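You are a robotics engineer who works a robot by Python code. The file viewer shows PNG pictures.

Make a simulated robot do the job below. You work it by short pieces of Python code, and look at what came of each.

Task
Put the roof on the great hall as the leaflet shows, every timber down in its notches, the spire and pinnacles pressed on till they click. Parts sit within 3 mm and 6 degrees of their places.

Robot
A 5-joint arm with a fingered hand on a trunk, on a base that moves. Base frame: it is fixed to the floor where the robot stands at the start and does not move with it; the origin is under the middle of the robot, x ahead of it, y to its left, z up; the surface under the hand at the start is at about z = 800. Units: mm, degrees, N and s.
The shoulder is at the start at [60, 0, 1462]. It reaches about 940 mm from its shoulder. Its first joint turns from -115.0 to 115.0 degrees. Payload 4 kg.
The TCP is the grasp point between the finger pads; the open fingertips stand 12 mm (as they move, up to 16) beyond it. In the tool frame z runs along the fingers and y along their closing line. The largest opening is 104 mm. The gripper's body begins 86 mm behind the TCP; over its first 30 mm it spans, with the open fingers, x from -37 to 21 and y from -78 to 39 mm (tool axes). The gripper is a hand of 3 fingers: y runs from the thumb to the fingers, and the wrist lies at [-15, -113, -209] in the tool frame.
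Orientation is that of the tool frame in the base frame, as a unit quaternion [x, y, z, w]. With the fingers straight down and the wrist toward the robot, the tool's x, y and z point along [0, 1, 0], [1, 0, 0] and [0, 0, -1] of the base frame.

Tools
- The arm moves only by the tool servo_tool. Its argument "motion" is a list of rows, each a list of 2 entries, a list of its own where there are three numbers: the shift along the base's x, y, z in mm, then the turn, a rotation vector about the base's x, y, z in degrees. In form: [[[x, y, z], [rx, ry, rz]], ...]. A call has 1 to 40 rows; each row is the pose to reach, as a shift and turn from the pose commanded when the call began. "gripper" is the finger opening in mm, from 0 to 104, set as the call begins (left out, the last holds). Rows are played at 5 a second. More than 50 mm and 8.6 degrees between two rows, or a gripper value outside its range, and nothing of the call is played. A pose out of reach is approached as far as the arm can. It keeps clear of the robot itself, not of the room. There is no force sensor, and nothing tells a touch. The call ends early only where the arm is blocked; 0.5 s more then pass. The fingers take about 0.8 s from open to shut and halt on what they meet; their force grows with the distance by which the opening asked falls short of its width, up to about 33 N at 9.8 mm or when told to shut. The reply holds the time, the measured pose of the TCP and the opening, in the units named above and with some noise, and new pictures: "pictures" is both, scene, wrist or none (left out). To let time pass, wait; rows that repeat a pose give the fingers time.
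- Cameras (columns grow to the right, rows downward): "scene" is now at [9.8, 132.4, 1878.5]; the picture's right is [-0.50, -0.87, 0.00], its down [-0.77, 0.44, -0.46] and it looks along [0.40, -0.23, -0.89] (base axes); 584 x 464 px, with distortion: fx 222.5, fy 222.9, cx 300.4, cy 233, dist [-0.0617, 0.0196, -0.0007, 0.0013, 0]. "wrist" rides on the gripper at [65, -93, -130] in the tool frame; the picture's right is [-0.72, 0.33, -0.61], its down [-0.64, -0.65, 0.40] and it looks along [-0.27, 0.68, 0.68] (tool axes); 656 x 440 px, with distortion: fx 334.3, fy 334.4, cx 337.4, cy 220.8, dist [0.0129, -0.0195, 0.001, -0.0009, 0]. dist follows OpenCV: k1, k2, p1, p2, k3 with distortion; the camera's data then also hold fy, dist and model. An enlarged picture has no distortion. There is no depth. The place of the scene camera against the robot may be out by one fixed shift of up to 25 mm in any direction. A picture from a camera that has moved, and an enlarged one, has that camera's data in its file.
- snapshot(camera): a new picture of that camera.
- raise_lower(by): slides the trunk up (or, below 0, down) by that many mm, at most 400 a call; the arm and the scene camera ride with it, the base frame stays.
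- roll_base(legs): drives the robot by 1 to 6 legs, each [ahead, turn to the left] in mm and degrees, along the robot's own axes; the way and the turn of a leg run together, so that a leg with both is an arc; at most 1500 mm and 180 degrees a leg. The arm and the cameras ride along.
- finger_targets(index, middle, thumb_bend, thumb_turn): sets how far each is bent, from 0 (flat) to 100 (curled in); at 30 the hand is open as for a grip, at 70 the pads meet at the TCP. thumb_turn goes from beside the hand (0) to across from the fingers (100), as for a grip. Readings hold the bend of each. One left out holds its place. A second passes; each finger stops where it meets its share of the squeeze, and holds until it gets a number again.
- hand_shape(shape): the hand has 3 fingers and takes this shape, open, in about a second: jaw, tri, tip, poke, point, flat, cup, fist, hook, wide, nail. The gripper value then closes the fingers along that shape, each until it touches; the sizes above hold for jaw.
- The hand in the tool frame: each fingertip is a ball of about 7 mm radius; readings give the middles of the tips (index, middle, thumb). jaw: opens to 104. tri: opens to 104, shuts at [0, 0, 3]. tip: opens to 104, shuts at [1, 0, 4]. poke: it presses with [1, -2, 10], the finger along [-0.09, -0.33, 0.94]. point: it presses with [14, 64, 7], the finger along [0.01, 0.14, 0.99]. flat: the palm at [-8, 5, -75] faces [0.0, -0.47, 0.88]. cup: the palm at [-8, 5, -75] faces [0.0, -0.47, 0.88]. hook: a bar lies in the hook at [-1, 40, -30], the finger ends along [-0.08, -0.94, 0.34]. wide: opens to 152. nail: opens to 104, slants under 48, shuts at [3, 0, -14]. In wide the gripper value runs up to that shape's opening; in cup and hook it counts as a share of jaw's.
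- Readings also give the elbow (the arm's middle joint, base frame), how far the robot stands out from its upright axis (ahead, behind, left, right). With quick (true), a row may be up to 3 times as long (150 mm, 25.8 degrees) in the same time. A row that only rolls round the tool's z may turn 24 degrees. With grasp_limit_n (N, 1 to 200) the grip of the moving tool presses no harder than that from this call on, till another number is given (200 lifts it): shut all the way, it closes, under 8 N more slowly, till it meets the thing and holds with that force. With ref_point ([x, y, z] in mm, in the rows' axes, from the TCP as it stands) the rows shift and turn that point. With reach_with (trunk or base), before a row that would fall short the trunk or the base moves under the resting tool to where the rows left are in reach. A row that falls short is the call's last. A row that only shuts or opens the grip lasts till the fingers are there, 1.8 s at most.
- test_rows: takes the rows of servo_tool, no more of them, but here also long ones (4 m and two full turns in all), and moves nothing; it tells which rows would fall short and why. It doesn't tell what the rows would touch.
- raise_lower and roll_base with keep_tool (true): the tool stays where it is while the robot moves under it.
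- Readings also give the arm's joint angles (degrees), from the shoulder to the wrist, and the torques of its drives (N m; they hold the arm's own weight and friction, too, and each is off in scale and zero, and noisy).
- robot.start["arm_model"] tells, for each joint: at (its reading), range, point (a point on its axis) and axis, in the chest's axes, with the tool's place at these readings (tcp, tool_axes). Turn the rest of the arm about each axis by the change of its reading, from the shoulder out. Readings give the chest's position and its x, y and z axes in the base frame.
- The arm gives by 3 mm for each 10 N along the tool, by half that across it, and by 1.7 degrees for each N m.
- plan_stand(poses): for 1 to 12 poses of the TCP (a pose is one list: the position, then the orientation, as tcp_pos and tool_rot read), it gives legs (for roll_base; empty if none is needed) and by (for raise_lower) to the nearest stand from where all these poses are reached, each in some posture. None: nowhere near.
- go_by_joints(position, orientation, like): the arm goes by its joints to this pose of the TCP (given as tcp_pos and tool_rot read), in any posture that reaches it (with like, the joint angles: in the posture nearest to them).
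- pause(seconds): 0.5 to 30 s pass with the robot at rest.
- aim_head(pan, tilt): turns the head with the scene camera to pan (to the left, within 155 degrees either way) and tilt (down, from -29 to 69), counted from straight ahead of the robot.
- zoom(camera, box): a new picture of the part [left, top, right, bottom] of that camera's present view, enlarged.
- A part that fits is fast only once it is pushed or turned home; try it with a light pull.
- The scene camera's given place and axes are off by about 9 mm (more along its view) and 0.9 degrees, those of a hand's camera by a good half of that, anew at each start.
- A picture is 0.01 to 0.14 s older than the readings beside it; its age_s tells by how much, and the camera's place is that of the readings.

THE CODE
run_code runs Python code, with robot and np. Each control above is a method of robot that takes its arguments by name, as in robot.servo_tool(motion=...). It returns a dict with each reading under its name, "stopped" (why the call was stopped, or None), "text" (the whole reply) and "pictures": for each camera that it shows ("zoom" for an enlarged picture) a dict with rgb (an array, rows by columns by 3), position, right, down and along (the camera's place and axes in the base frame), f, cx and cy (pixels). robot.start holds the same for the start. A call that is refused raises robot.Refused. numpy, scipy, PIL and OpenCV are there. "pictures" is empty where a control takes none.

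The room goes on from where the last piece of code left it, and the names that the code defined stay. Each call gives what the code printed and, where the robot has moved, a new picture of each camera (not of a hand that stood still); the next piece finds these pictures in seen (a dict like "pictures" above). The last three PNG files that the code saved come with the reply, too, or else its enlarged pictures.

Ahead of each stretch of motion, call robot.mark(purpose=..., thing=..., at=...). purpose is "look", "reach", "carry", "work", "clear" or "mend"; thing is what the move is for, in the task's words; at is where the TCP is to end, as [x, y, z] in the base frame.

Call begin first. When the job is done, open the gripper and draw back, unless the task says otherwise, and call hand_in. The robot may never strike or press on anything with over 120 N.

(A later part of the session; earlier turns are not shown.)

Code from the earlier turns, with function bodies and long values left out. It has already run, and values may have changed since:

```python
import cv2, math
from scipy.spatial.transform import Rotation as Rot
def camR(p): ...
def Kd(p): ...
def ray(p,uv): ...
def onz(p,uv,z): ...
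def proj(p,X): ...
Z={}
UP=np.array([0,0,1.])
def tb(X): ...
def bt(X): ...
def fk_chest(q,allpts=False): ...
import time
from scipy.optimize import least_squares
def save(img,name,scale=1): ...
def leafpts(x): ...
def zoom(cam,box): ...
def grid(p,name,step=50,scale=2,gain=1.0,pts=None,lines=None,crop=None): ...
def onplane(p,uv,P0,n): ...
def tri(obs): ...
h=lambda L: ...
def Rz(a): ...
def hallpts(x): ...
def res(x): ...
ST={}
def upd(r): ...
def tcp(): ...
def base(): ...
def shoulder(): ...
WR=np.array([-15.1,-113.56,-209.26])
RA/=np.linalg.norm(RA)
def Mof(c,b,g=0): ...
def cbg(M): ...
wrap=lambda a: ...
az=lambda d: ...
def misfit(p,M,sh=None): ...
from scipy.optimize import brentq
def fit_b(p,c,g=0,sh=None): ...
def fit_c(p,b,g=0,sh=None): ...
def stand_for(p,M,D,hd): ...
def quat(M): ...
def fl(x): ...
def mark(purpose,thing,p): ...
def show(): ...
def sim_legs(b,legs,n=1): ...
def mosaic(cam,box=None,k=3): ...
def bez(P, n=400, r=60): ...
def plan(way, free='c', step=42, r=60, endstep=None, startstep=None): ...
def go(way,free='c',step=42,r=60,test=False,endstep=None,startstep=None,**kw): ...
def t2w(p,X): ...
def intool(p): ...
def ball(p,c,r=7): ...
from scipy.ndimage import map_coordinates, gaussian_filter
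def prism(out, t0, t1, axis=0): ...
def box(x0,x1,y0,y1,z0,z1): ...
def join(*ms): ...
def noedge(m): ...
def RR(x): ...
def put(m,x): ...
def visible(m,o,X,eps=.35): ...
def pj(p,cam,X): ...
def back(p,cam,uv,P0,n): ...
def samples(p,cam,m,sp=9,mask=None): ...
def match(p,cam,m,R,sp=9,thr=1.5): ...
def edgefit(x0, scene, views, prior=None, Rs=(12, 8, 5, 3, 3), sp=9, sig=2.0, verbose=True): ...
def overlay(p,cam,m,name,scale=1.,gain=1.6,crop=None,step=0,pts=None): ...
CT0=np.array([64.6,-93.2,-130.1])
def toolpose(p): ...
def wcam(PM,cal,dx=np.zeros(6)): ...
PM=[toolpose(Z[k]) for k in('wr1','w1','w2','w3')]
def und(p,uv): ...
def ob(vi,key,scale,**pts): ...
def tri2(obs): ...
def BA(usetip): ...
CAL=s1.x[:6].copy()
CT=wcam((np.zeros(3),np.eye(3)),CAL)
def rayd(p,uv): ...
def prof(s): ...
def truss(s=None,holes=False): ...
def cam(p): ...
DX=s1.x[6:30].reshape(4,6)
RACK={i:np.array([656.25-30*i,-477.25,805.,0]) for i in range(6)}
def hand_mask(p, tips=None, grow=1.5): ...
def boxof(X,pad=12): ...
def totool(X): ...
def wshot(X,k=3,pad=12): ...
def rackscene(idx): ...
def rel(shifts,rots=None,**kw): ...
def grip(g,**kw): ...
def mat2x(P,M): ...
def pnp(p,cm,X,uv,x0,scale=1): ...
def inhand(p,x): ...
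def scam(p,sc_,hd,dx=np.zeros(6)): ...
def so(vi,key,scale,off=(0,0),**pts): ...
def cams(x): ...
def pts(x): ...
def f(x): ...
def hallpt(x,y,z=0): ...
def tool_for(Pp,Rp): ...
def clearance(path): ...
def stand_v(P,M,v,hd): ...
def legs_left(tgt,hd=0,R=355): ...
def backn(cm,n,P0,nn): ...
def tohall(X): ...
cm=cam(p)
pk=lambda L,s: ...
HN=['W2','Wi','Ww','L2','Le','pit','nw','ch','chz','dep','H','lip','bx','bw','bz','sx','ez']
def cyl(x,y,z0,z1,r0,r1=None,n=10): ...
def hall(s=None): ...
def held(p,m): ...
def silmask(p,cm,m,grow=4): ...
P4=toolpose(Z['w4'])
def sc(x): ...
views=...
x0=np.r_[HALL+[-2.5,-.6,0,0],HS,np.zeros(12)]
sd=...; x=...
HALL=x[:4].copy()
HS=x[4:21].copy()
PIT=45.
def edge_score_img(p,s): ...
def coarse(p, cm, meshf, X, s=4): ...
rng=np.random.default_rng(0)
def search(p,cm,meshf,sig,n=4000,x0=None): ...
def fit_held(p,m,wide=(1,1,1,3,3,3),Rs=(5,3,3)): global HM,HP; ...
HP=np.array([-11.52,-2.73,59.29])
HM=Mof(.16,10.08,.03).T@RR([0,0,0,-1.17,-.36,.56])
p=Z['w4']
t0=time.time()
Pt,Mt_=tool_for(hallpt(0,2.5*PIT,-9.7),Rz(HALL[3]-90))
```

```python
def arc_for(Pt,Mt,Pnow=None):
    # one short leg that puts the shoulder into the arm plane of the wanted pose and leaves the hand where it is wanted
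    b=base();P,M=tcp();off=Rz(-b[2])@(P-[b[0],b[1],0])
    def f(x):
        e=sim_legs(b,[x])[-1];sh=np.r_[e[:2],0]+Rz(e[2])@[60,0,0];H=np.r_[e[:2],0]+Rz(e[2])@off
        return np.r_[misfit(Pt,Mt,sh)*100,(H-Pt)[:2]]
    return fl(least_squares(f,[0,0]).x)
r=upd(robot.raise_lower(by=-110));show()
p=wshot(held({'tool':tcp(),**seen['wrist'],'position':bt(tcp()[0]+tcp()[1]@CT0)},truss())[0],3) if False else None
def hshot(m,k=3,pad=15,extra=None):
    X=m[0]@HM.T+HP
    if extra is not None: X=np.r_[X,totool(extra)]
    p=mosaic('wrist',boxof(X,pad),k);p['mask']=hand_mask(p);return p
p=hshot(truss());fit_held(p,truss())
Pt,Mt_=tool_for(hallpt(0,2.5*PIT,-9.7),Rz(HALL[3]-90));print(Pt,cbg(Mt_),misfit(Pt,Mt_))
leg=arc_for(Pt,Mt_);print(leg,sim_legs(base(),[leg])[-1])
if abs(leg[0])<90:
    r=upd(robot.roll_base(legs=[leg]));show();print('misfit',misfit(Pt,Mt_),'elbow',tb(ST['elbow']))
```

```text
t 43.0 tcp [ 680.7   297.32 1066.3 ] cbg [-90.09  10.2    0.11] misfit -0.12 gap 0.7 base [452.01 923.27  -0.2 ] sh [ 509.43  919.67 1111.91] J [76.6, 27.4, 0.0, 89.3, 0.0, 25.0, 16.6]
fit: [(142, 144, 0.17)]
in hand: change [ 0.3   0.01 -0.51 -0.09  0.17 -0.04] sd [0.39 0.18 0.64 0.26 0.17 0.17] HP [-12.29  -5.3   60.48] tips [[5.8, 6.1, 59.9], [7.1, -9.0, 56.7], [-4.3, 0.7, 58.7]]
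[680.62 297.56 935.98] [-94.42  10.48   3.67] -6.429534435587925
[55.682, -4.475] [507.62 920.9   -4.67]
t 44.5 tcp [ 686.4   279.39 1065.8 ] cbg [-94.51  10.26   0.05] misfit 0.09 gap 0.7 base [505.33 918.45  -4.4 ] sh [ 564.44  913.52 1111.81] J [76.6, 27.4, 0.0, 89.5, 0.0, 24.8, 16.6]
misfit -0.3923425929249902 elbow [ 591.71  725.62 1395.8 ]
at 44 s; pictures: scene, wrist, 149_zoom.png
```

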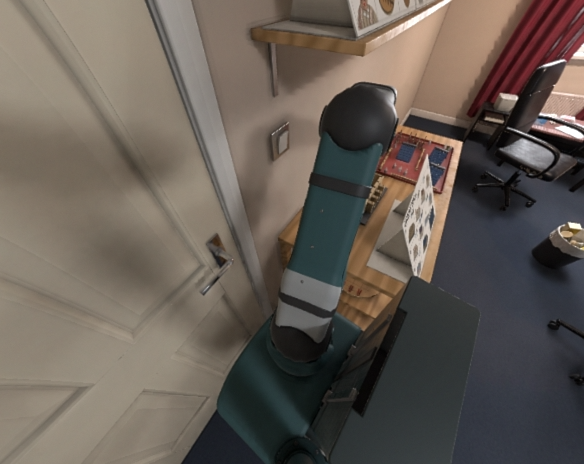

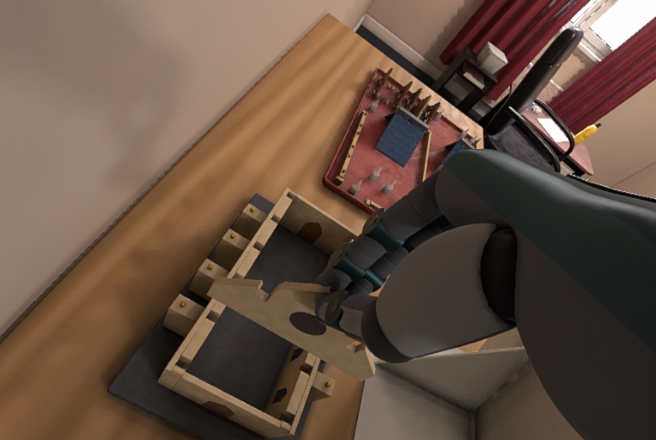

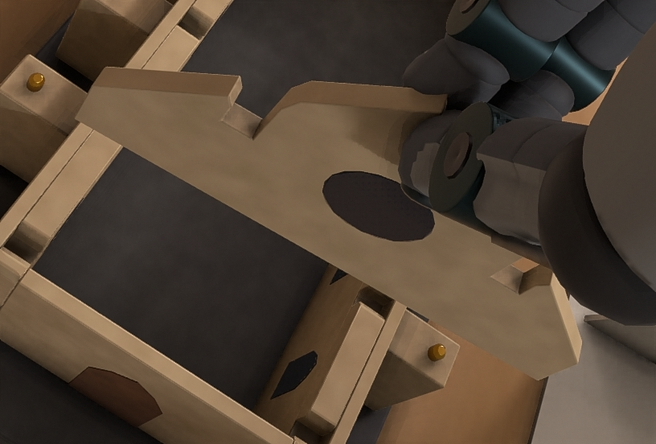

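```python
def solve_pose(Pp,Rp,axis=(1,0,0),ref=(0,0,0)):
    # tool pose that puts the held part's point ref at Pp; what the 5 joints cannot give goes into a small turn about the part's axis
    ax=np.array(axis,float);ax/=np.linalg.norm(ax)
    def f(a):
        R=Rp@Rot.from_rotvec(np.radians(a)*ax).as_matrix();return tool_for(Pp-R@np.array(ref,float),R)
    a=brentq(lambda a:misfit(*f(a)),-25,25);return (*f(a),a)
PLACED=[]
def hall_scene(): return join(put(hall(),HALL),*PLACED)
def fit_world(p,scene_mesh,heldmesh=None,Rs=(12,7,4,3),sig=(1.5,1.5,1.5,.25,.25,.25),wide=None):
    # correction of the tool's pose so that the fixed things fit the picture
    q=dict(p);q['mask']=p['mask']|(silmask(p,CT,(heldmesh[0]@HM.T+HP,heldmesh[1],heldmesh[2])) if heldmesh is not None else False)
    PM_=toolpose(p);x,sd=edgefit(np.zeros(6),lambda x:scene_mesh,[(q,lambda x:wcam(PM_,CAL,x))],prior=lambda x:x/np.array(sig),Rs=Rs,sp=11)
    print('tool corr',x,'sd',sd);return PM_[0]+x[:3],Rot.from_rotvec(np.radians(x[3:])).as_matrix()@PM_[1]
def report(PMv,Pp,Rp):
    P,M=PMv;Pn=P+M@HP;Rn=M@HM;d=Rp.T@(Pn-Pp);rv=np.degrees(Rot.from_matrix(Rp.T@Rn).as_rotvec())
    print('part - place (part axes): shift',d,'turn',rv);return d,rv
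Pp,Rp=hallpt(0,2.5*PIT,-9.7),Rz(HALL[3]-90)
Pt,Mt_,a=solve_pose(Pp+[0,0,16],Rp);print(Pt,cbg(Mt_),a)
r=go([[*(Pt+[0,0,35]),*cbg(Mt_)],[*Pt,*cbg(Mt_)]],free='b',r=30,step=36,endstep=8)
p=hshot(truss(),4,pad=12,extra=[hallpt(x,y) for x in(-62,62,85) for y in(122,20)])
fit_held(p,truss(),wide=(.5,.5,.5,1,1,1));PMv=fit_world(p,hall_scene(),truss());report(PMv,Pp,Rp)
overlay(p,wcam(PMv,CAL),join(hall_scene(),((truss()[0]@HM.T+HP)@PMv[1].T+PMv[0],*truss()[1:])),'a.png',1.2,gain=1.5)
```

```text
[680.36 297.57 951.99] [-94.43  10.73   3.66] 0.24367583500077153
t 45.9 tcp [679.84 296.67 951.5 ] cbg [-94.48  10.73   3.36] misfit 0.12 gap 0.7 base [505.33 918.45  -4.5 ] sh [ 564.46  913.38 1111.8 ] J [76.9, 33.3, 0.0, 102.5, 0.0, 2.7, 16.2]
fit: [(212, 215, 0.37)]
in hand: change [-0.44  0.01 -1.68  0.1   4.08  0.81] sd [0.19 0.1  0.29 0.15 0.11 0.1 ] HP [-12.58 -10.    61.57] tips [[6.1, 6.0, 61.9], [7.4, -9.1, 58.8], [-4.0, 1.1, 61.8]]
fit: [(562, 610, 0.44)]
tool corr [ 0.01  0.08  1.47  0.1   0.02 -0.  ] sd [0.1  0.06 0.12 0.03 0.06 0.03]
part - place (part axes): shift [-4.27  0.33 15.48] turn [0.24 4.59 0.81]
at 46 s; pictures: scene, wrist, a.png
```

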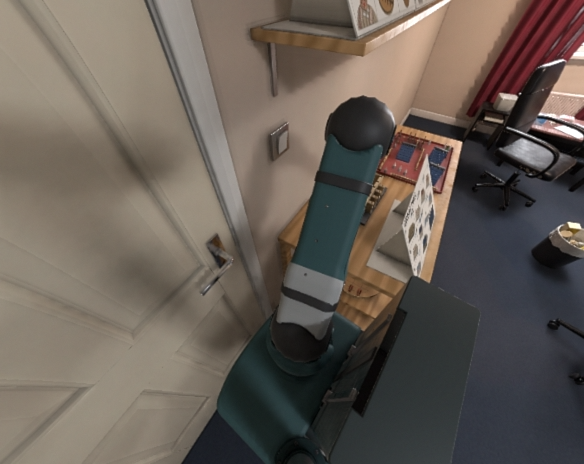

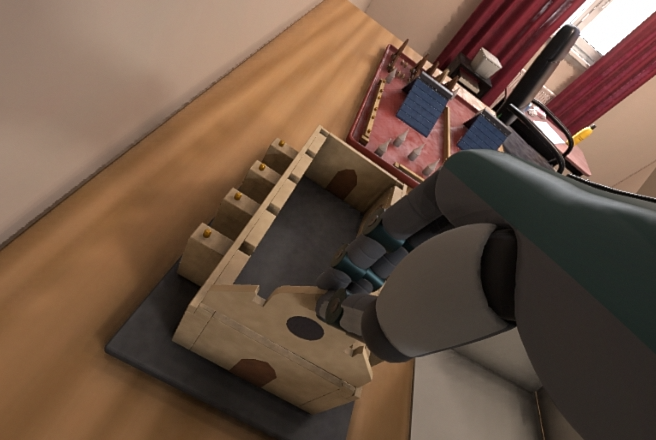

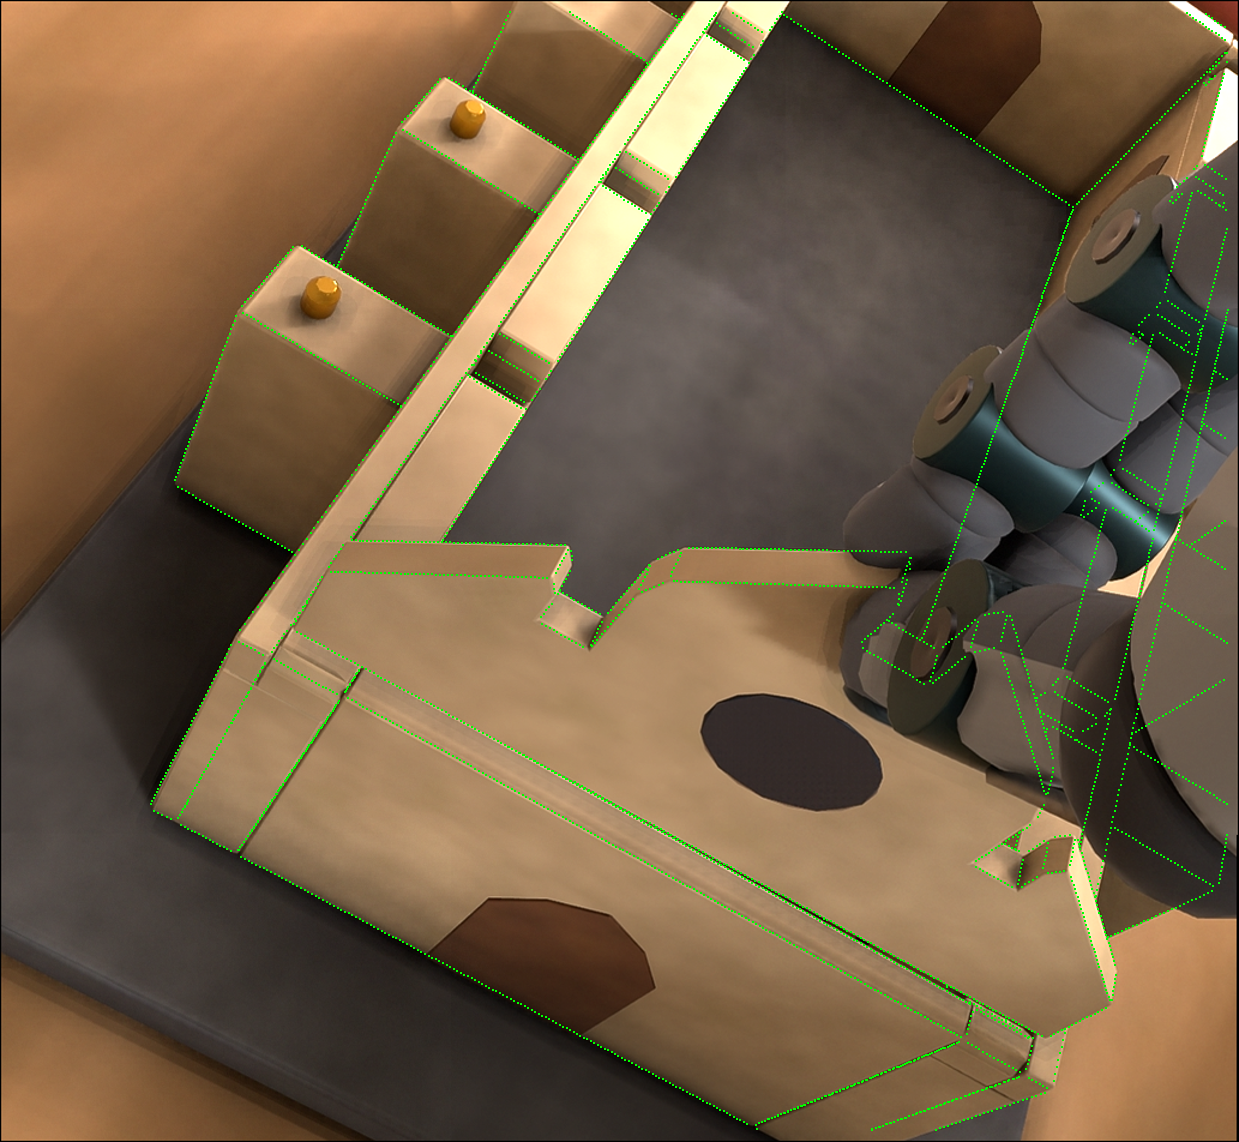

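```python
def vmove(PMv,targets,**kw):
    # rows that take the tool from its pose as seen (PMv) through the given poses
    rows=[[fl(bt(P-PMv[0])),fl(np.degrees(bt(Rot.from_matrix(M@PMv[1].T).as_rotvec())))] for P,M in targets]
    res=upd(robot.servo_tool(motion=rows,**kw));show();return res
def mid(A,B,t): return A[0]*(1-t)+B[0]*t,Rot.from_rotvec(t*Rot.from_matrix(B[1]@A[1].T).as_rotvec()).as_matrix()@A[1]
def look_place(m,Pp,Rp,extra,name='a.png',wide=(.5,.5,.5,1.5,1.5,1.5),k=4,scale=1.2,gain=1.5):
    global p,PMv
    p=hshot(m,k,pad=12,extra=extra);fit_held(p,m,wide=wide);PMv=fit_world(p,hall_scene(),m);d=report(PMv,Pp,Rp)
    overlay(p,wcam(PMv,CAL),join(hall_scene(),((m[0]@HM.T+HP)@PMv[1].T+PMv[0],*m[1:])),name,scale,gain=gain);return d
Pt,Mt_,a=solve_pose(Pp+Rp@[.3,0,12.8],Rp);print(Pt,cbg(Mt_),a)
r=vmove(PMv,[mid(PMv,(Pt,Mt_),.65),(Pt,Mt_)],grasp_limit_n=5)
EX=[hallpt(x,y) for x in(-62,62,85) for y in(122,20)]
d=look_place(truss(),Pp,Rp,EX)
```

```text
[678.61 297.24 950.48] [-95.47  12.35   7.66] 1.7906087320779613
t 46.8 tcp [679.33 298.91 949.5 ] cbg [-95.35  12.47   8.02] misfit 0.12 gap 0.9 base [505.33 918.45  -4.5 ] sh [ 564.43  913.48 1111.81] J [77.1, 32.7, 0.0, 106.7, 0.0, -5.8, 17.0]
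fit: [(201, 204, 0.26)]
in hand: change [ 0.04  0.58 -0.5   0.87 -1.85 -1.35] sd [0.23 0.12 0.32 0.16 0.11 0.11] HP [-11.13  -8.19  62.65] tips [[6.8, 7.0, 61.4], [6.9, -10.2, 59.2], [-4.9, 0.5, 60.6]]
fit: [(681, 726, 0.62)]
tool corr [-0.02 -0.18  0.66  0.05  0.21 -0.17] sd [0.08 0.06 0.11 0.03 0.04 0.02]
part - place (part axes): shift [ 2.16  1.78 11.21] turn [ 2.44 -2.03 -1.4 ]
at 47 s; pictures: scene, wrist, a.png
```

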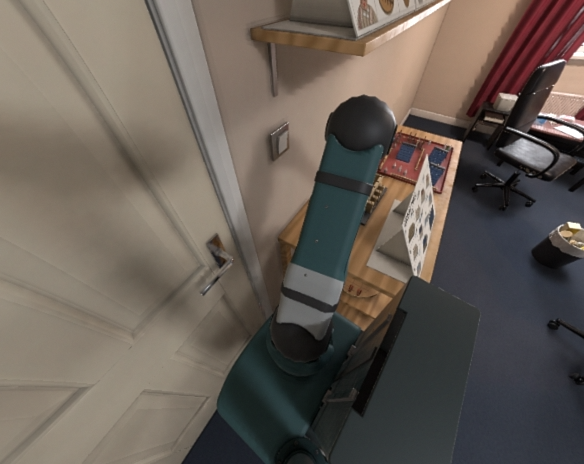

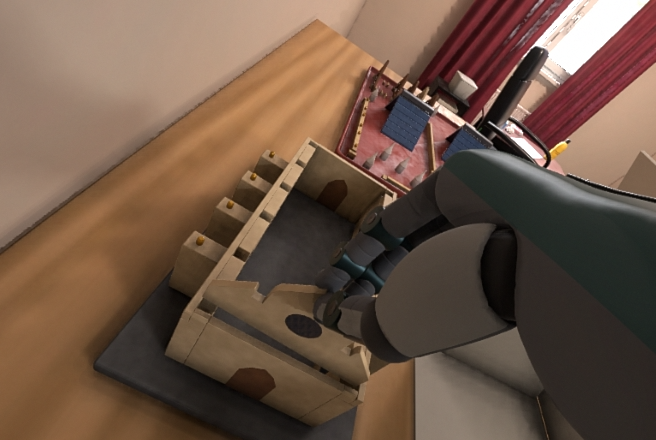

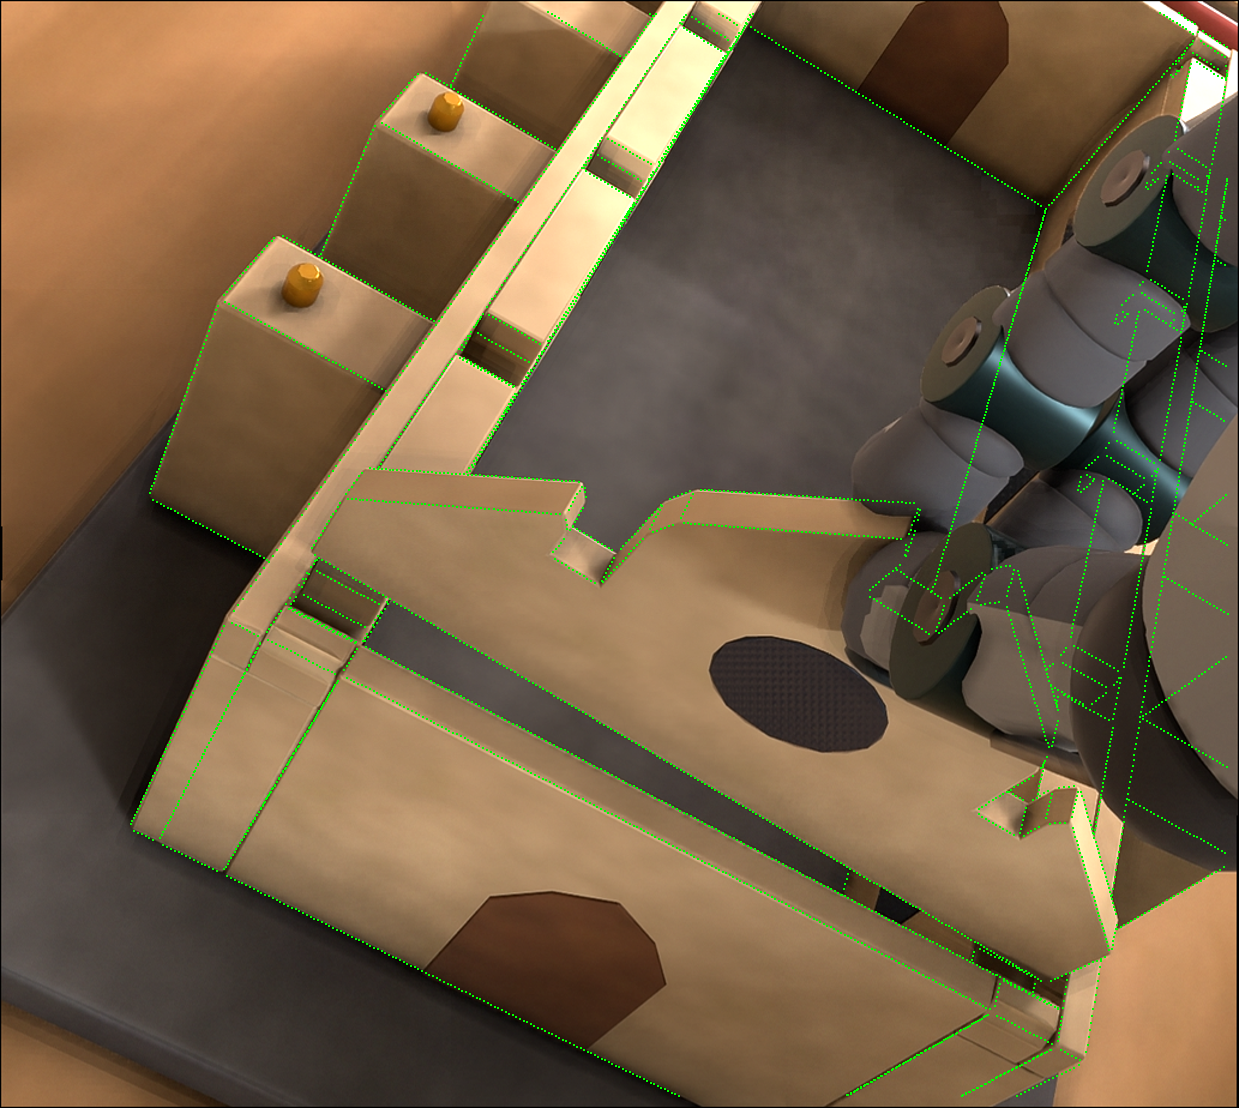

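```python
def insert(PMv,Pp,Rp,hs,axis=(1,0,0),ref=(0,0,0),**kw):
    Pt,Mt_,a=solve_pose(Pp+Rp@np.array(ref,float),Rp,axis,ref);print('target',Pt,cbg(Mt_),'rest turn %.2f'%a)
    return vmove(PMv,[(Pt+[0,0,hh],Mt_) for hh in hs],**kw)
r=insert(PMv,Pp,Rp,[11.8,10.5,7,3.5,.5])
d=look_place(truss(),Pp,Rp,EX)
```

```text
target [678.94 297.43 938.2 ] [-93.87  10.61   5.91] rest turn 1.00
t 48.1 tcp [678.97 297.57 938.4 ] cbg [-94.06  10.63   6.22] misfit -0.31 gap 0.1 base [505.33 918.45  -4.5 ] sh [ 564.55  913.42 1111.89] J [77.0, 34.2, 0.0, 104.9, 0.0, -3.6, 15.3]
fit: [(189, 197, 0.23)]
in hand: change [-0.47  1.05 -1.28 -2.95 -2.1  -0.79] sd [0.36 0.16 0.54 0.23 0.13 0.14] HP [-13.38  -6.54  63.65] tips [[7.0, 4.0, 63.6], [7.5, -12.2, 58.7], [-5.5, -0.9, 62.0]]
fit: [(666, 722, 0.55)]
tool corr [ 0.09  0.06  1.51  0.04 -0.04  0.06] sd [0.07 0.05 0.11 0.03 0.04 0.02]
part - place (part axes): shift [ 2.66 -2.01  1.08] turn [-1.87 -2.33 -0.85]
at 48 s; pictures: scene, wrist, a.png
```

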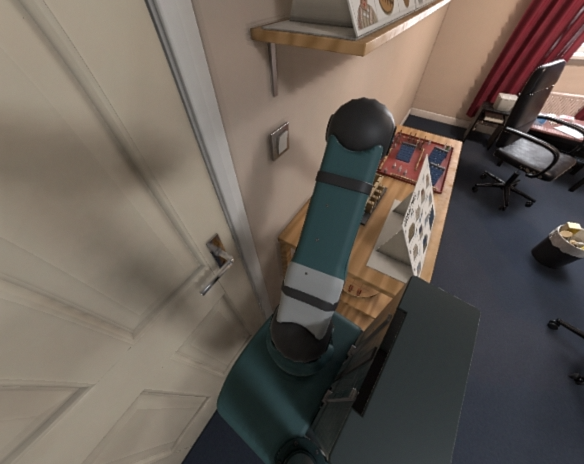

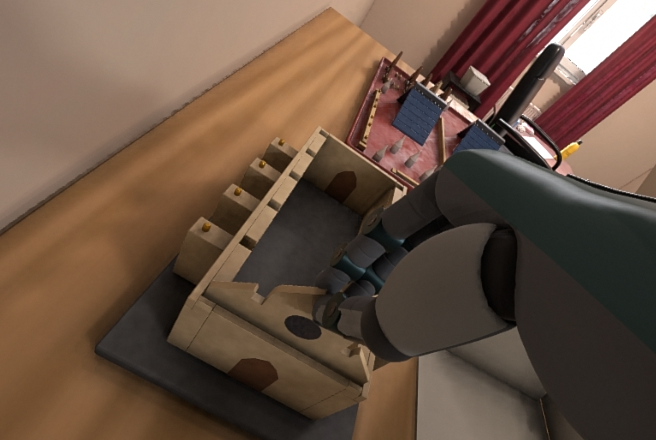

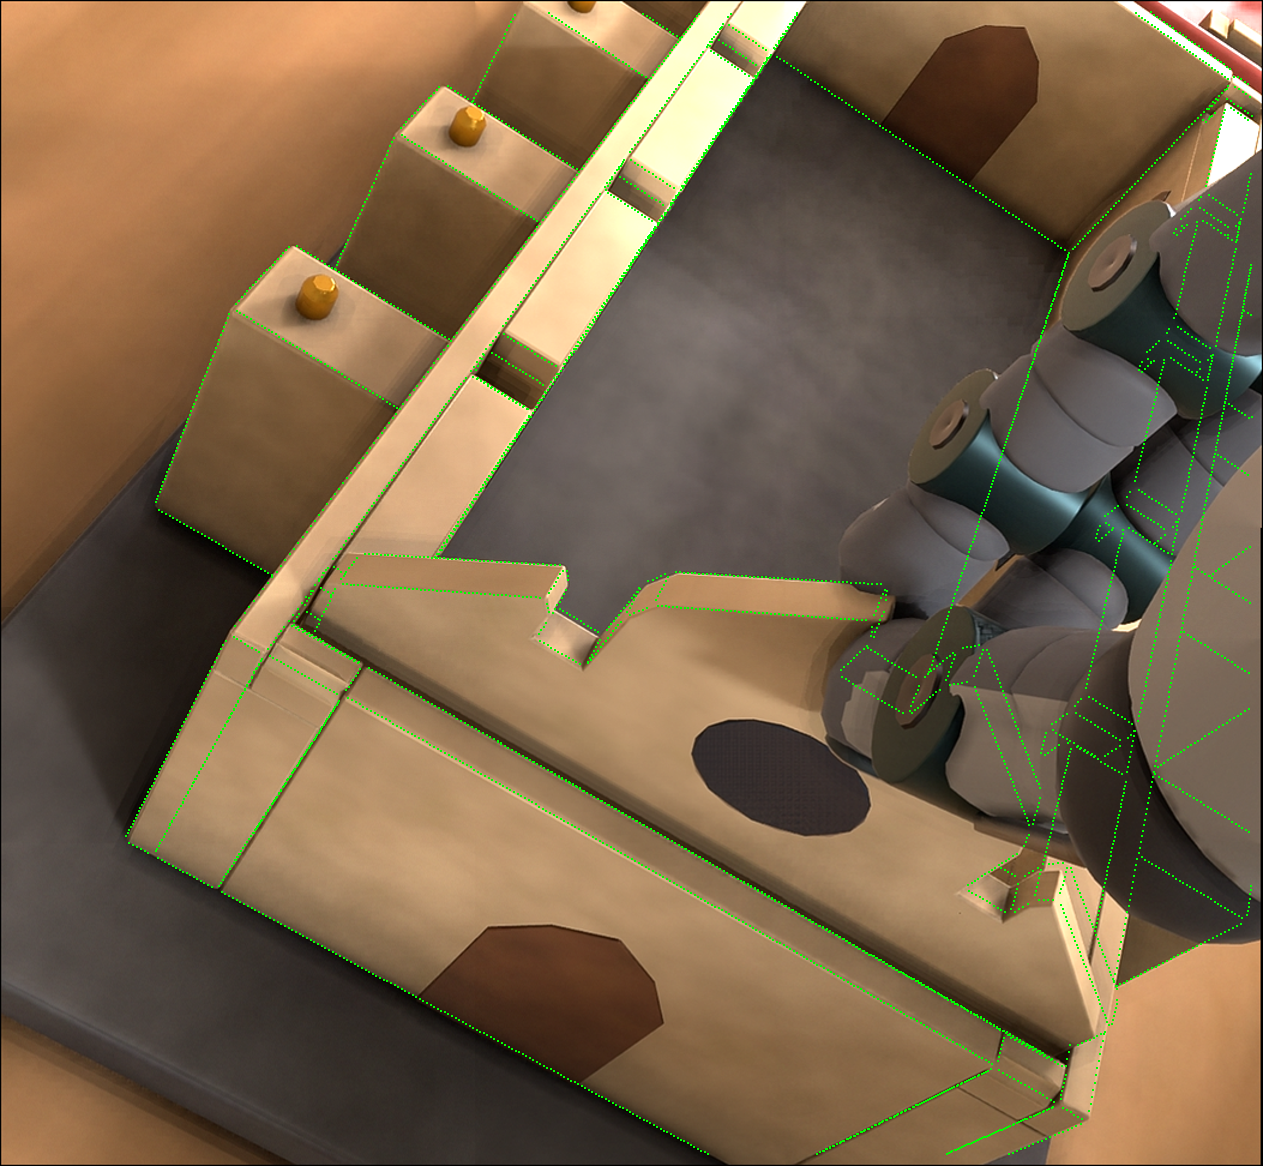

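```python
def posed(m,Pp,Rp,x): return (m[0]@Rot.from_rotvec(np.radians(x[3:6])).as_matrix().T+x[:3])@Rp.T+Pp,m[1],m[2]
def check_part(p,m,Pp,Rp,x0=None,name='a.png',scale=1.2,gain=1.5,Rs=(10,6,4,3),setheld=False):
    global HP,HM,PMv
    PM_=toolpose(p);env=hall_scene();x0=np.zeros(6) if x0 is None else np.array(x0,float)
    x,sd=edgefit(np.zeros(6),lambda x:join(env,noedge(posed(m,Pp,Rp,x0))),[(p,lambda x:wcam(PM_,CAL,x))],prior=lambda x:x/[1.5,1.5,1.5,.25,.25,.25],Rs=(12,7,4,3),sp=11)
    PMv=PM_[0]+x[:3],Rot.from_rotvec(np.radians(x[3:])).as_matrix()@PM_[1];cm=wcam(PMv,CAL)
    y,sd=edgefit(x0,lambda y:join(noedge(env),posed(m,Pp,Rp,y)),[(p,lambda y:cm)],prior=lambda y:(y-x0)/3,Rs=Rs,sp=7)
    print('tool corr',x,'| part - place: shift',y[:3],'turn',y[3:],'sd',sd)
    overlay(p,cm,join(env,posed(m,Pp,Rp,y)),name,scale,gain=gain)
    if setheld:
        HP=PMv[1].T@(Pp+Rp@y[:3]-PMv[0]);HM=PMv[1].T@Rp@Rot.from_rotvec(np.radians(y[3:])).as_matrix()
    return y
y=check_part(p,truss(),Pp,Rp,[.3,0,1,0,-1,0],setheld=True,Rs=(16,10,6,4,3))
```

```text
fit: [(738, 794, 0.52)]
fit: [(159, 163, 0.38)]
tool corr [ 0.08  0.06  1.43  0.02 -0.06  0.06] | part - place: shift [ 0.14 -0.15  1.76] turn [1.02 0.1  0.04] sd [0.23 0.11 0.36 0.18 0.2  0.15]
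at 48 s; pictures: a.png
```

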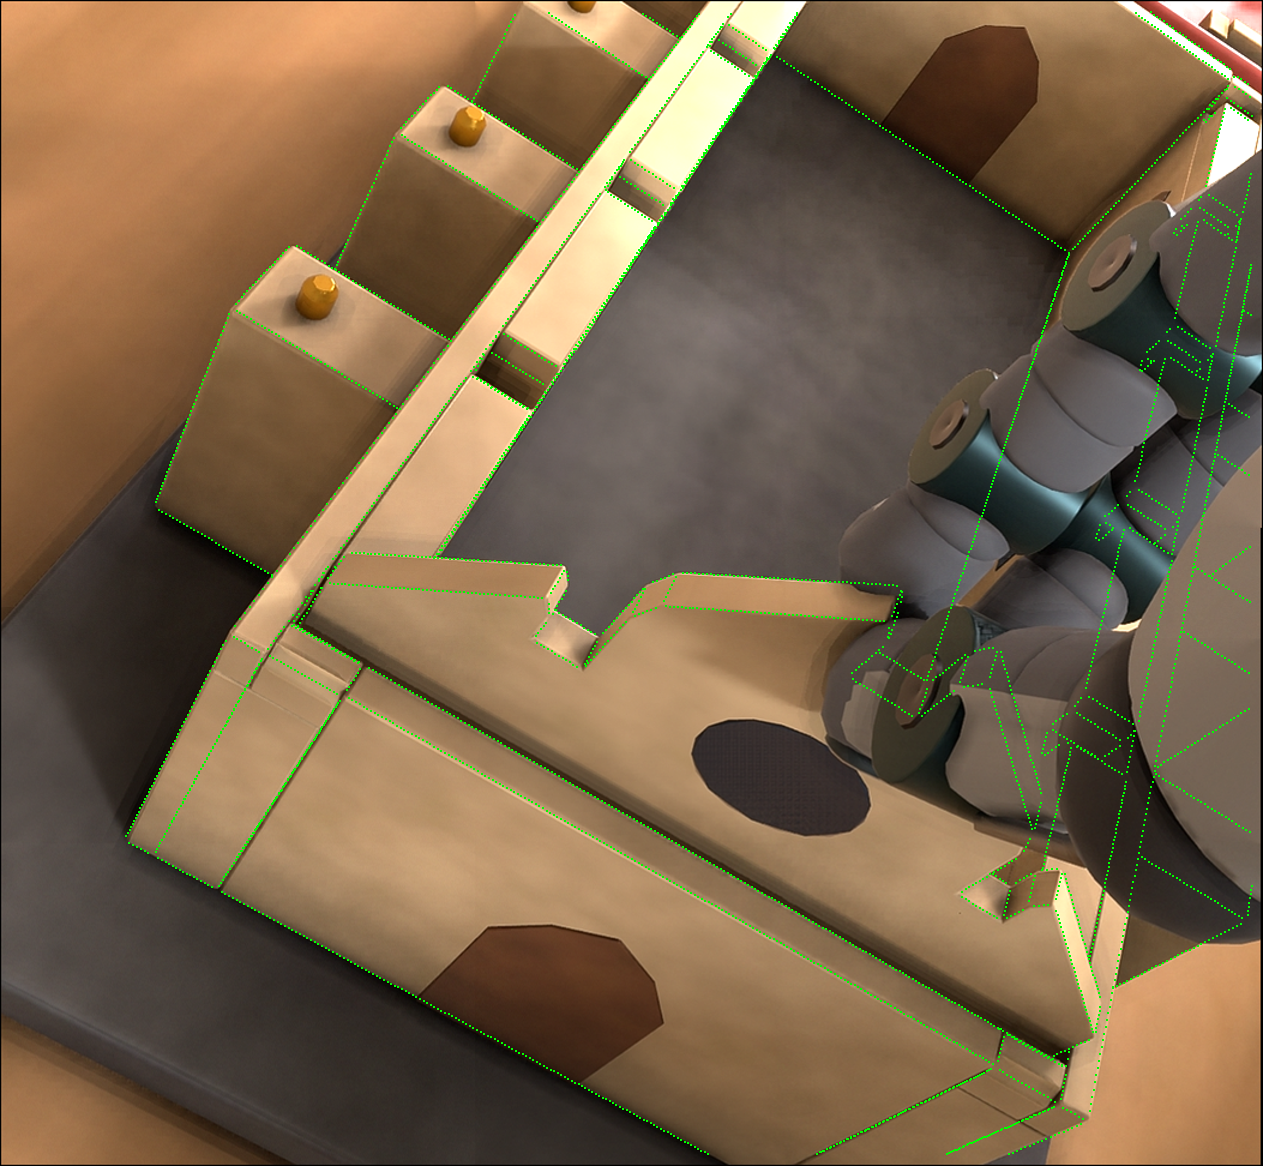

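```python
r=rel([[0,0,-1.6]])
mark('clear','gable',tcp()[0]+[0,0,45])
r=rel([[0,0,0],[0,0,0],[0,0,5],[0,0,20],[0,0,45]],gripper=14)
p=wshot(np.r_[posed(truss(),Pp,Rp,np.zeros(6))[0],EX],4)
y=check_part(p,truss(),Pp,Rp)
```

```text
t 48.8 tcp [678.02 298.76 938.8 ] cbg [-93.96  10.76   6.33] misfit 0.07 gap 1.0 base [505.33 918.45  -4.5 ] sh [ 564.5   913.61 1111.89] J [77.0, 34.3, 0.0, 104.9, 0.0, -3.8, 15.3]
t 50.9 tcp [678.4 297.  981.9] cbg [-93.95  10.74   6.21] misfit 0.06 gap 13.3 base [505.33 918.45  -4.5 ] sh [ 564.49  913.29 1111.8 ] J [77.1, 29.4, 0.0, 104.2, 0.0, 1.8, 15.3]
fit: [(641, 697, 0.48)]
fit: [(236, 244, 0.35)]
tool corr [ 0.13 -0.15  0.73 -0.07 -0.01 -0.05] | part - place: shift [ 0.5  -0.37  0.12] turn [-0.1   0.08 -0.08] sd [0.18 0.11 0.28 0.11 0.13 0.1 ]
at 51 s; pictures: scene, wrist, a.png
```

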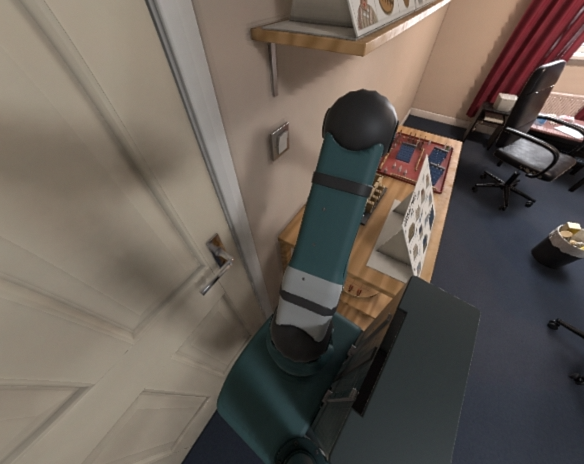

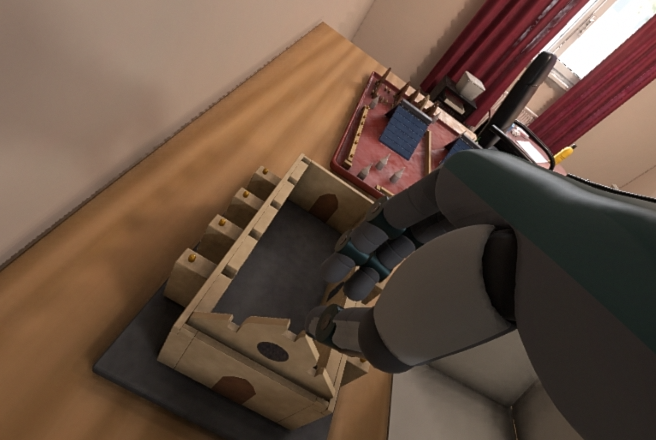

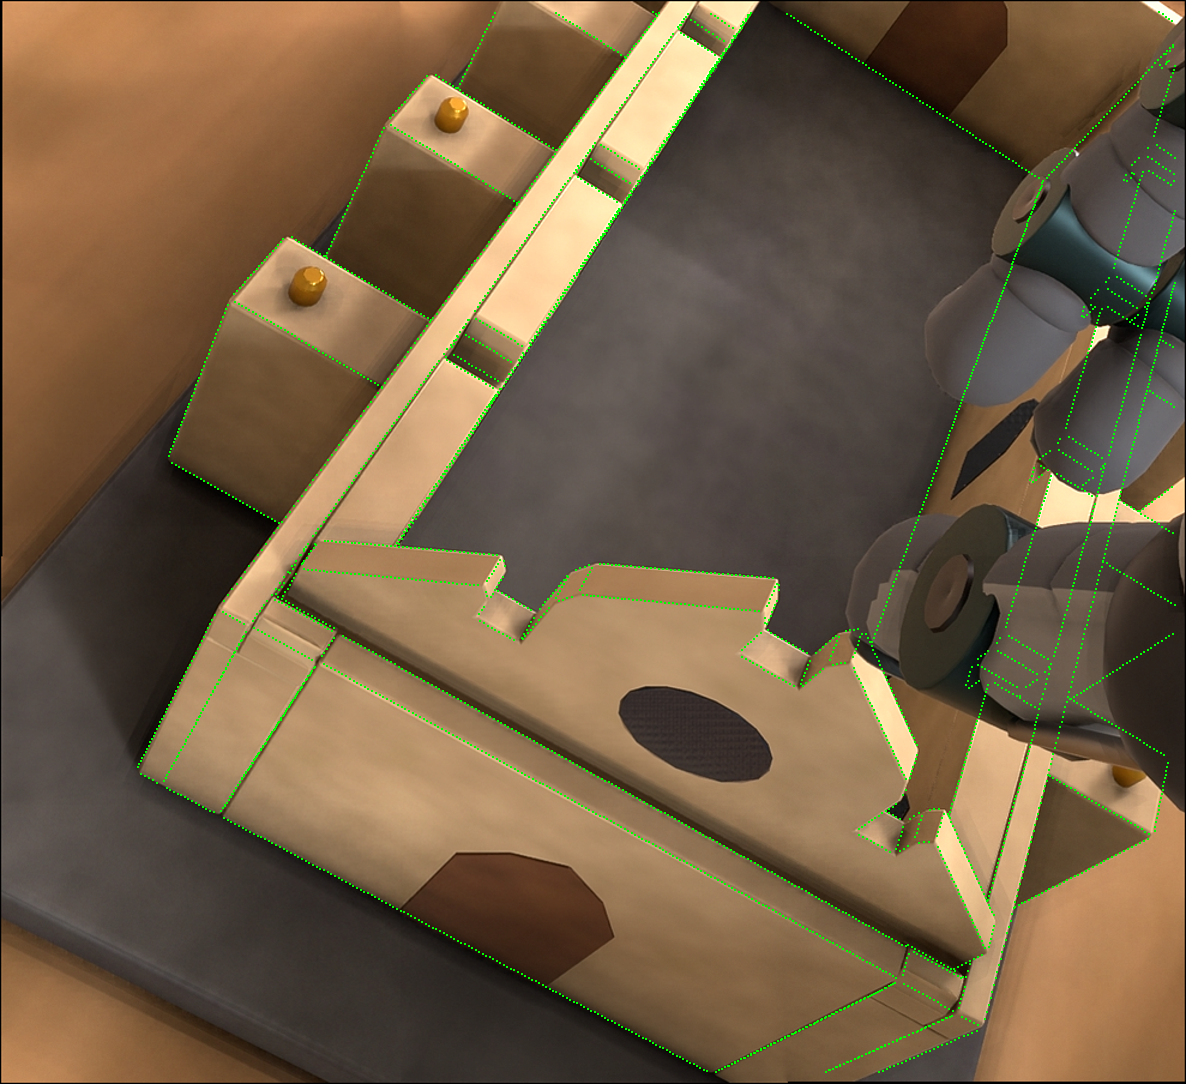

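```python
PLACED.append(posed(truss(),Pp,Rp,y));Z['w5']=p;P5=toolpose(p)
g0=PLACED[0]
def sc(x):
    m=put(hall(x[4:21]),x[:4]);return [m,m,m,m,join(m,noedge(g0))]
views=[(Z[k],lambda x:wcam(P4,CAL,x[21:27])) for k in('w4','w4a','w4b')]+[(Z['w1'],lambda x:wcam(PM[1],CAL,DX[1]+x[27:33])),(Z['w5'],lambda x:wcam(P5,CAL,x[33:39]))]
x0=np.r_[HALL,HS,np.zeros(18)]
x,sd=edgefit(x0,sc,views,prior=lambda x:np.r_[(x[21:].reshape(3,6)/[.55,.55,.55,.06,.06,.06]).ravel(),(x[4:21]-HS)/1.5,(x[:4]-x0[:4])/3],Rs=(6,4,3),sp=14)
print(x[:4],sd[:4]);print({n:round(float(a),2) for n,a in zip(HN,x[4:21])});print(x[21:].reshape(3,6))
P,M=tcp();a=np.radians(az(M@RA));Dn=np.linalg.norm((P+M@WR-shoulder())[:2]);e=np.array([np.cos(a),np.sin(a),0])
for D in(670,680,690,695):
    print(D,robot.test_rows(motion=[[fl(bt(e*(D-Dn)+[0,0,-45])),[0,0,0]]])['text'][:150])
```

```text
fit: [(639, 754, 0.34), (356, 378, 0.47), (295, 313, 0.41), (324, 353, 0.49), (503, 547, 0.37)]
[674.61 186.77 883.81  -2.56] [0.38 0.4  0.49 0.04]
{'W2': 61.91, 'Wi': 57.21, 'Ww': 46.99, 'L2': 121.6, 'Le': 117.08, 'pit': 44.97, 'nw': 2.98, 'ch': 1.65, 'chz': 2.9, 'dep': 9.93, 'H': 70.07, 'lip': -0.48, 'bx': 89.69, 'bw': 7.51, 'bz': -11.89, 'sx': 81.8, 'ez': 0.2}
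[[ 0.12  0.07 -0.82 -0.1  -0.07  0.  ]
 [-0.19 -0.04  0.33  0.06 -0.03  0.05]
 [ 0.07 -0.04  0.48 -0.03 -0.   -0.02]]
670 every row is in reach
fingertips at the last pose, as now bent (base frame): [[712.0, -95.0, 936.0], [695.0, -90.0, 933.0], [715.0, -66.0, 933.0]]
680 every row is in reach
fingertips at the last pose, as now bent (base frame): [[710.0, -105.0, 936.0], [694.0, -100.0, 933.0], [714.0, -76.0, 933.0]]
690 every row is in reach
fingertips at the last pose, as now bent (base frame): [[709.0, -115.0, 936.0], [692.0, -109.0, 933.0], [713.0, -86.0, 933.0]]
695 every row is in reach
fingertips at the last pose, as now bent (base frame): [[709.0, -120.0, 936.0], [692.0, -114.0, 933.0], [712.0, -91.0, 933.0]]
at 51 s; pictures: scene, wrist
```

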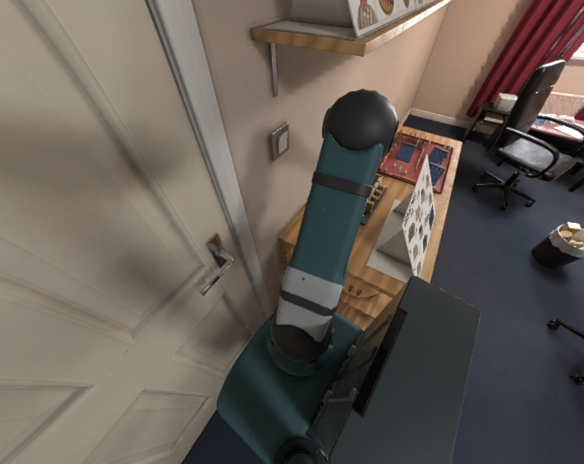

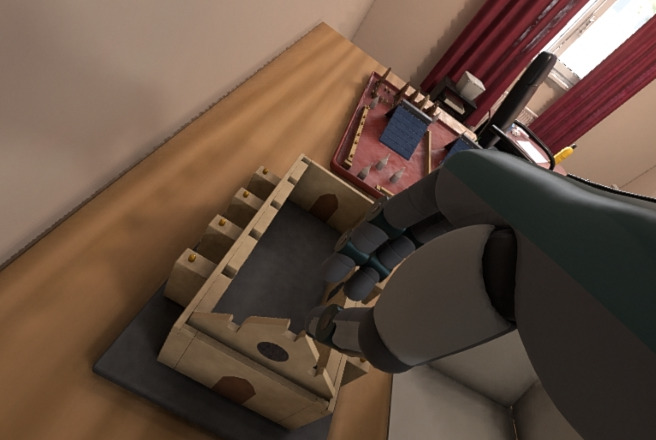

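```python
HALL=x[:4].copy();HS=x[4:21].copy();HS[HN.index('pit')]=45.;DEP=10.
def stand_u(P,M,u,hd):
    D=brentq(lambda D:stand_for(P,M,D,hd)[0]-u,100,1200);return stand_for(P,M,D,hd),D
def legs_back(tgt,R=355):
    b=base()
    def L(x): return [[x[0],-b[2]],[x[1],90],[x[2],0]]
    s=least_squares(lambda x:np.r_[(sim_legs(b,L(x))[-1,:2]-tgt)*10,-x[1]/(np.pi/2)-R],[-170,-550,-1300])
    return [fl(l) for l in L(s.x)]
def carry_pose(D,z,J1,b,g=0):
    # tool pose with the wrist D from the shoulder and the first joint at J1
    A=base()[2]-J1;M0=Mof(0,b,g);M=Rz(A-az(M0@RA))@M0;w=shoulder()+D*np.array([np.cos(np.radians(A)),np.sin(np.radians(A)),0]);P=w-M@WR;P[2]=z
    return P,M
BETA=11.5
def rack_grasp(i,hh,b=BETA):
    M=Mof(0,b);return RACK[i][:3]+[0,0,hh]-M@[-.4,0,2.8],M
Pg,Mg=rack_grasp(4,55);tgt,D=stand_u(Pg,Mg,-55,90);print(Pg,tgt,D)
legs=legs_back(tgt);print(legs,clearance(sim_legs(base(),legs,20)))
Pc,Mc=carry_pose(D,1110,90-az(Mg@RA)+2,BETA);print(Pc,cbg(Mc))
mark('reach','second gable',Pg)
r=go([[*Pc,*cbg(Mc)]],free='c',step=48,gripper=12);print('elbow',tb(ST['elbow']))
r=upd(robot.roll_base(legs=legs));show()
```

```text
[ 536.25 -477.42  862.82] [ -55.   -720.32] 494.12686405070957
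[[-205.545, 4.5], [-557.633, 90.0], [-1291.835, 0.0]] 57.44822654618258
[ 679.28  305.13 1110.  ] [-96.5  11.5   0. ]
t 52.0 tcp [ 677.82  305.45 1112.  ] cbg [-96.4   11.57  -0.02] misfit 0.41 gap 11.9 base [505.33 918.45  -4.5 ] sh [ 564.43  913.48 1111.81] J [77.0, 20.3, 0.0, 92.7, 0.0, 28.7, 18.7]
elbow [ 586.59  761.66 1417.  ]
t 63.6 tcp [ 526.55 -508.17 1111.6 ] cbg [-2.47 11.32 -0.15] misfit -0.34 gap 11.9 base [ -70.99 -727.43   89.5 ] sh [ -71.86 -666.28 1112.68] J [77.0, 20.3, 0.0, 92.8, 0.0, 28.6, 18.7]
at 64 s; pictures: scene, wrist
```

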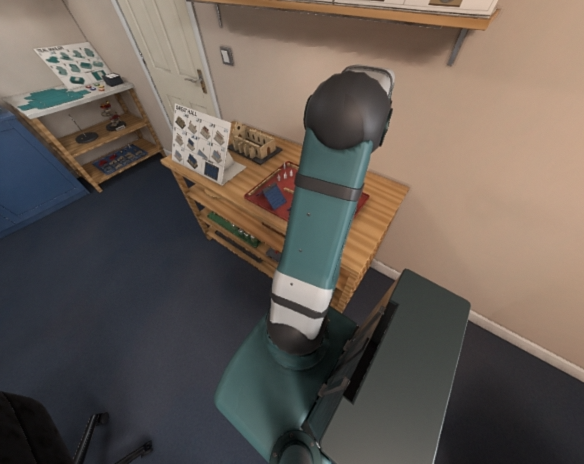

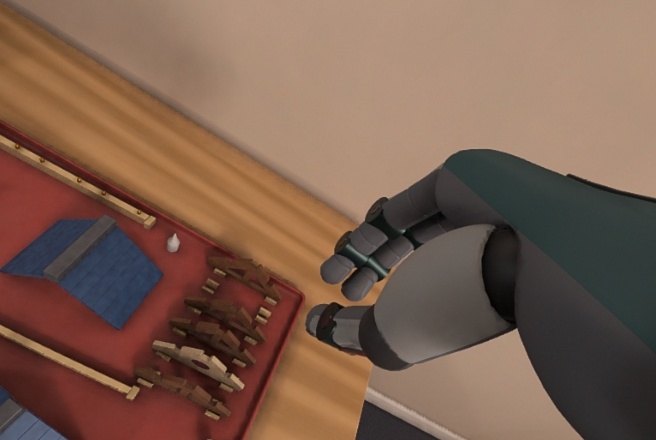

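```python
INRACK=[0,2,3,4,5]
def rack_scene(): return join(*[put(truss(),RACK[i]) for i in INRACK])
def rack_look(i):
    global p,PMv
    p=wshot(put(truss(),RACK[i])[0],3,pad=20);PMv=fit_world(p,rack_scene(),Rs=(14,8,4,3),sig=(1.5,1.5,1.5,.1,.1,.1));overlay(p,wcam(PMv,CAL),rack_scene(),'a.png',1.4)
def rack_approach(i,hh,ds=0):
    Pg,Mg=rack_grasp(i,hh);b=fit_b(Pg,0);Pg,Mg=rack_grasp(i,hh,b);Pg=Pg+[0,ds,0]
    r=go([[Pg[0],Pg[1],950,0,b,0],[Pg[0],Pg[1],890,0,b,0]],free='b',r=55,step=46,endstep=10)
    rack_look(i);print('off',PMv[0]-Pg,cbg(PMv[1]));return Pg,Mg
Pg,Mg=rack_approach(4,55)
```

```text
t 65.5 tcp [ 537.11 -478.88  888.2 ] cbg [-0.02 11.71 -0.04] misfit 0.32 gap 11.9 base [ -70.92 -727.3    89.5 ] sh [ -71.85 -666.5  1112.7 ] J [74.5, 42.1, 0.0, 98.1, 0.0, 1.3, 18.9]
fit: [(275, 292, 0.27)]
tool corr [ 0.13  0.72  0.6   0.08 -0.01 -0.14] sd [0.13 0.1  0.27 0.09 0.06 0.06]
off [ 1.05 -0.46 26.01] [-0.2  11.72 -0.11]
at 65 s; pictures: scene, wrist, a.png
```

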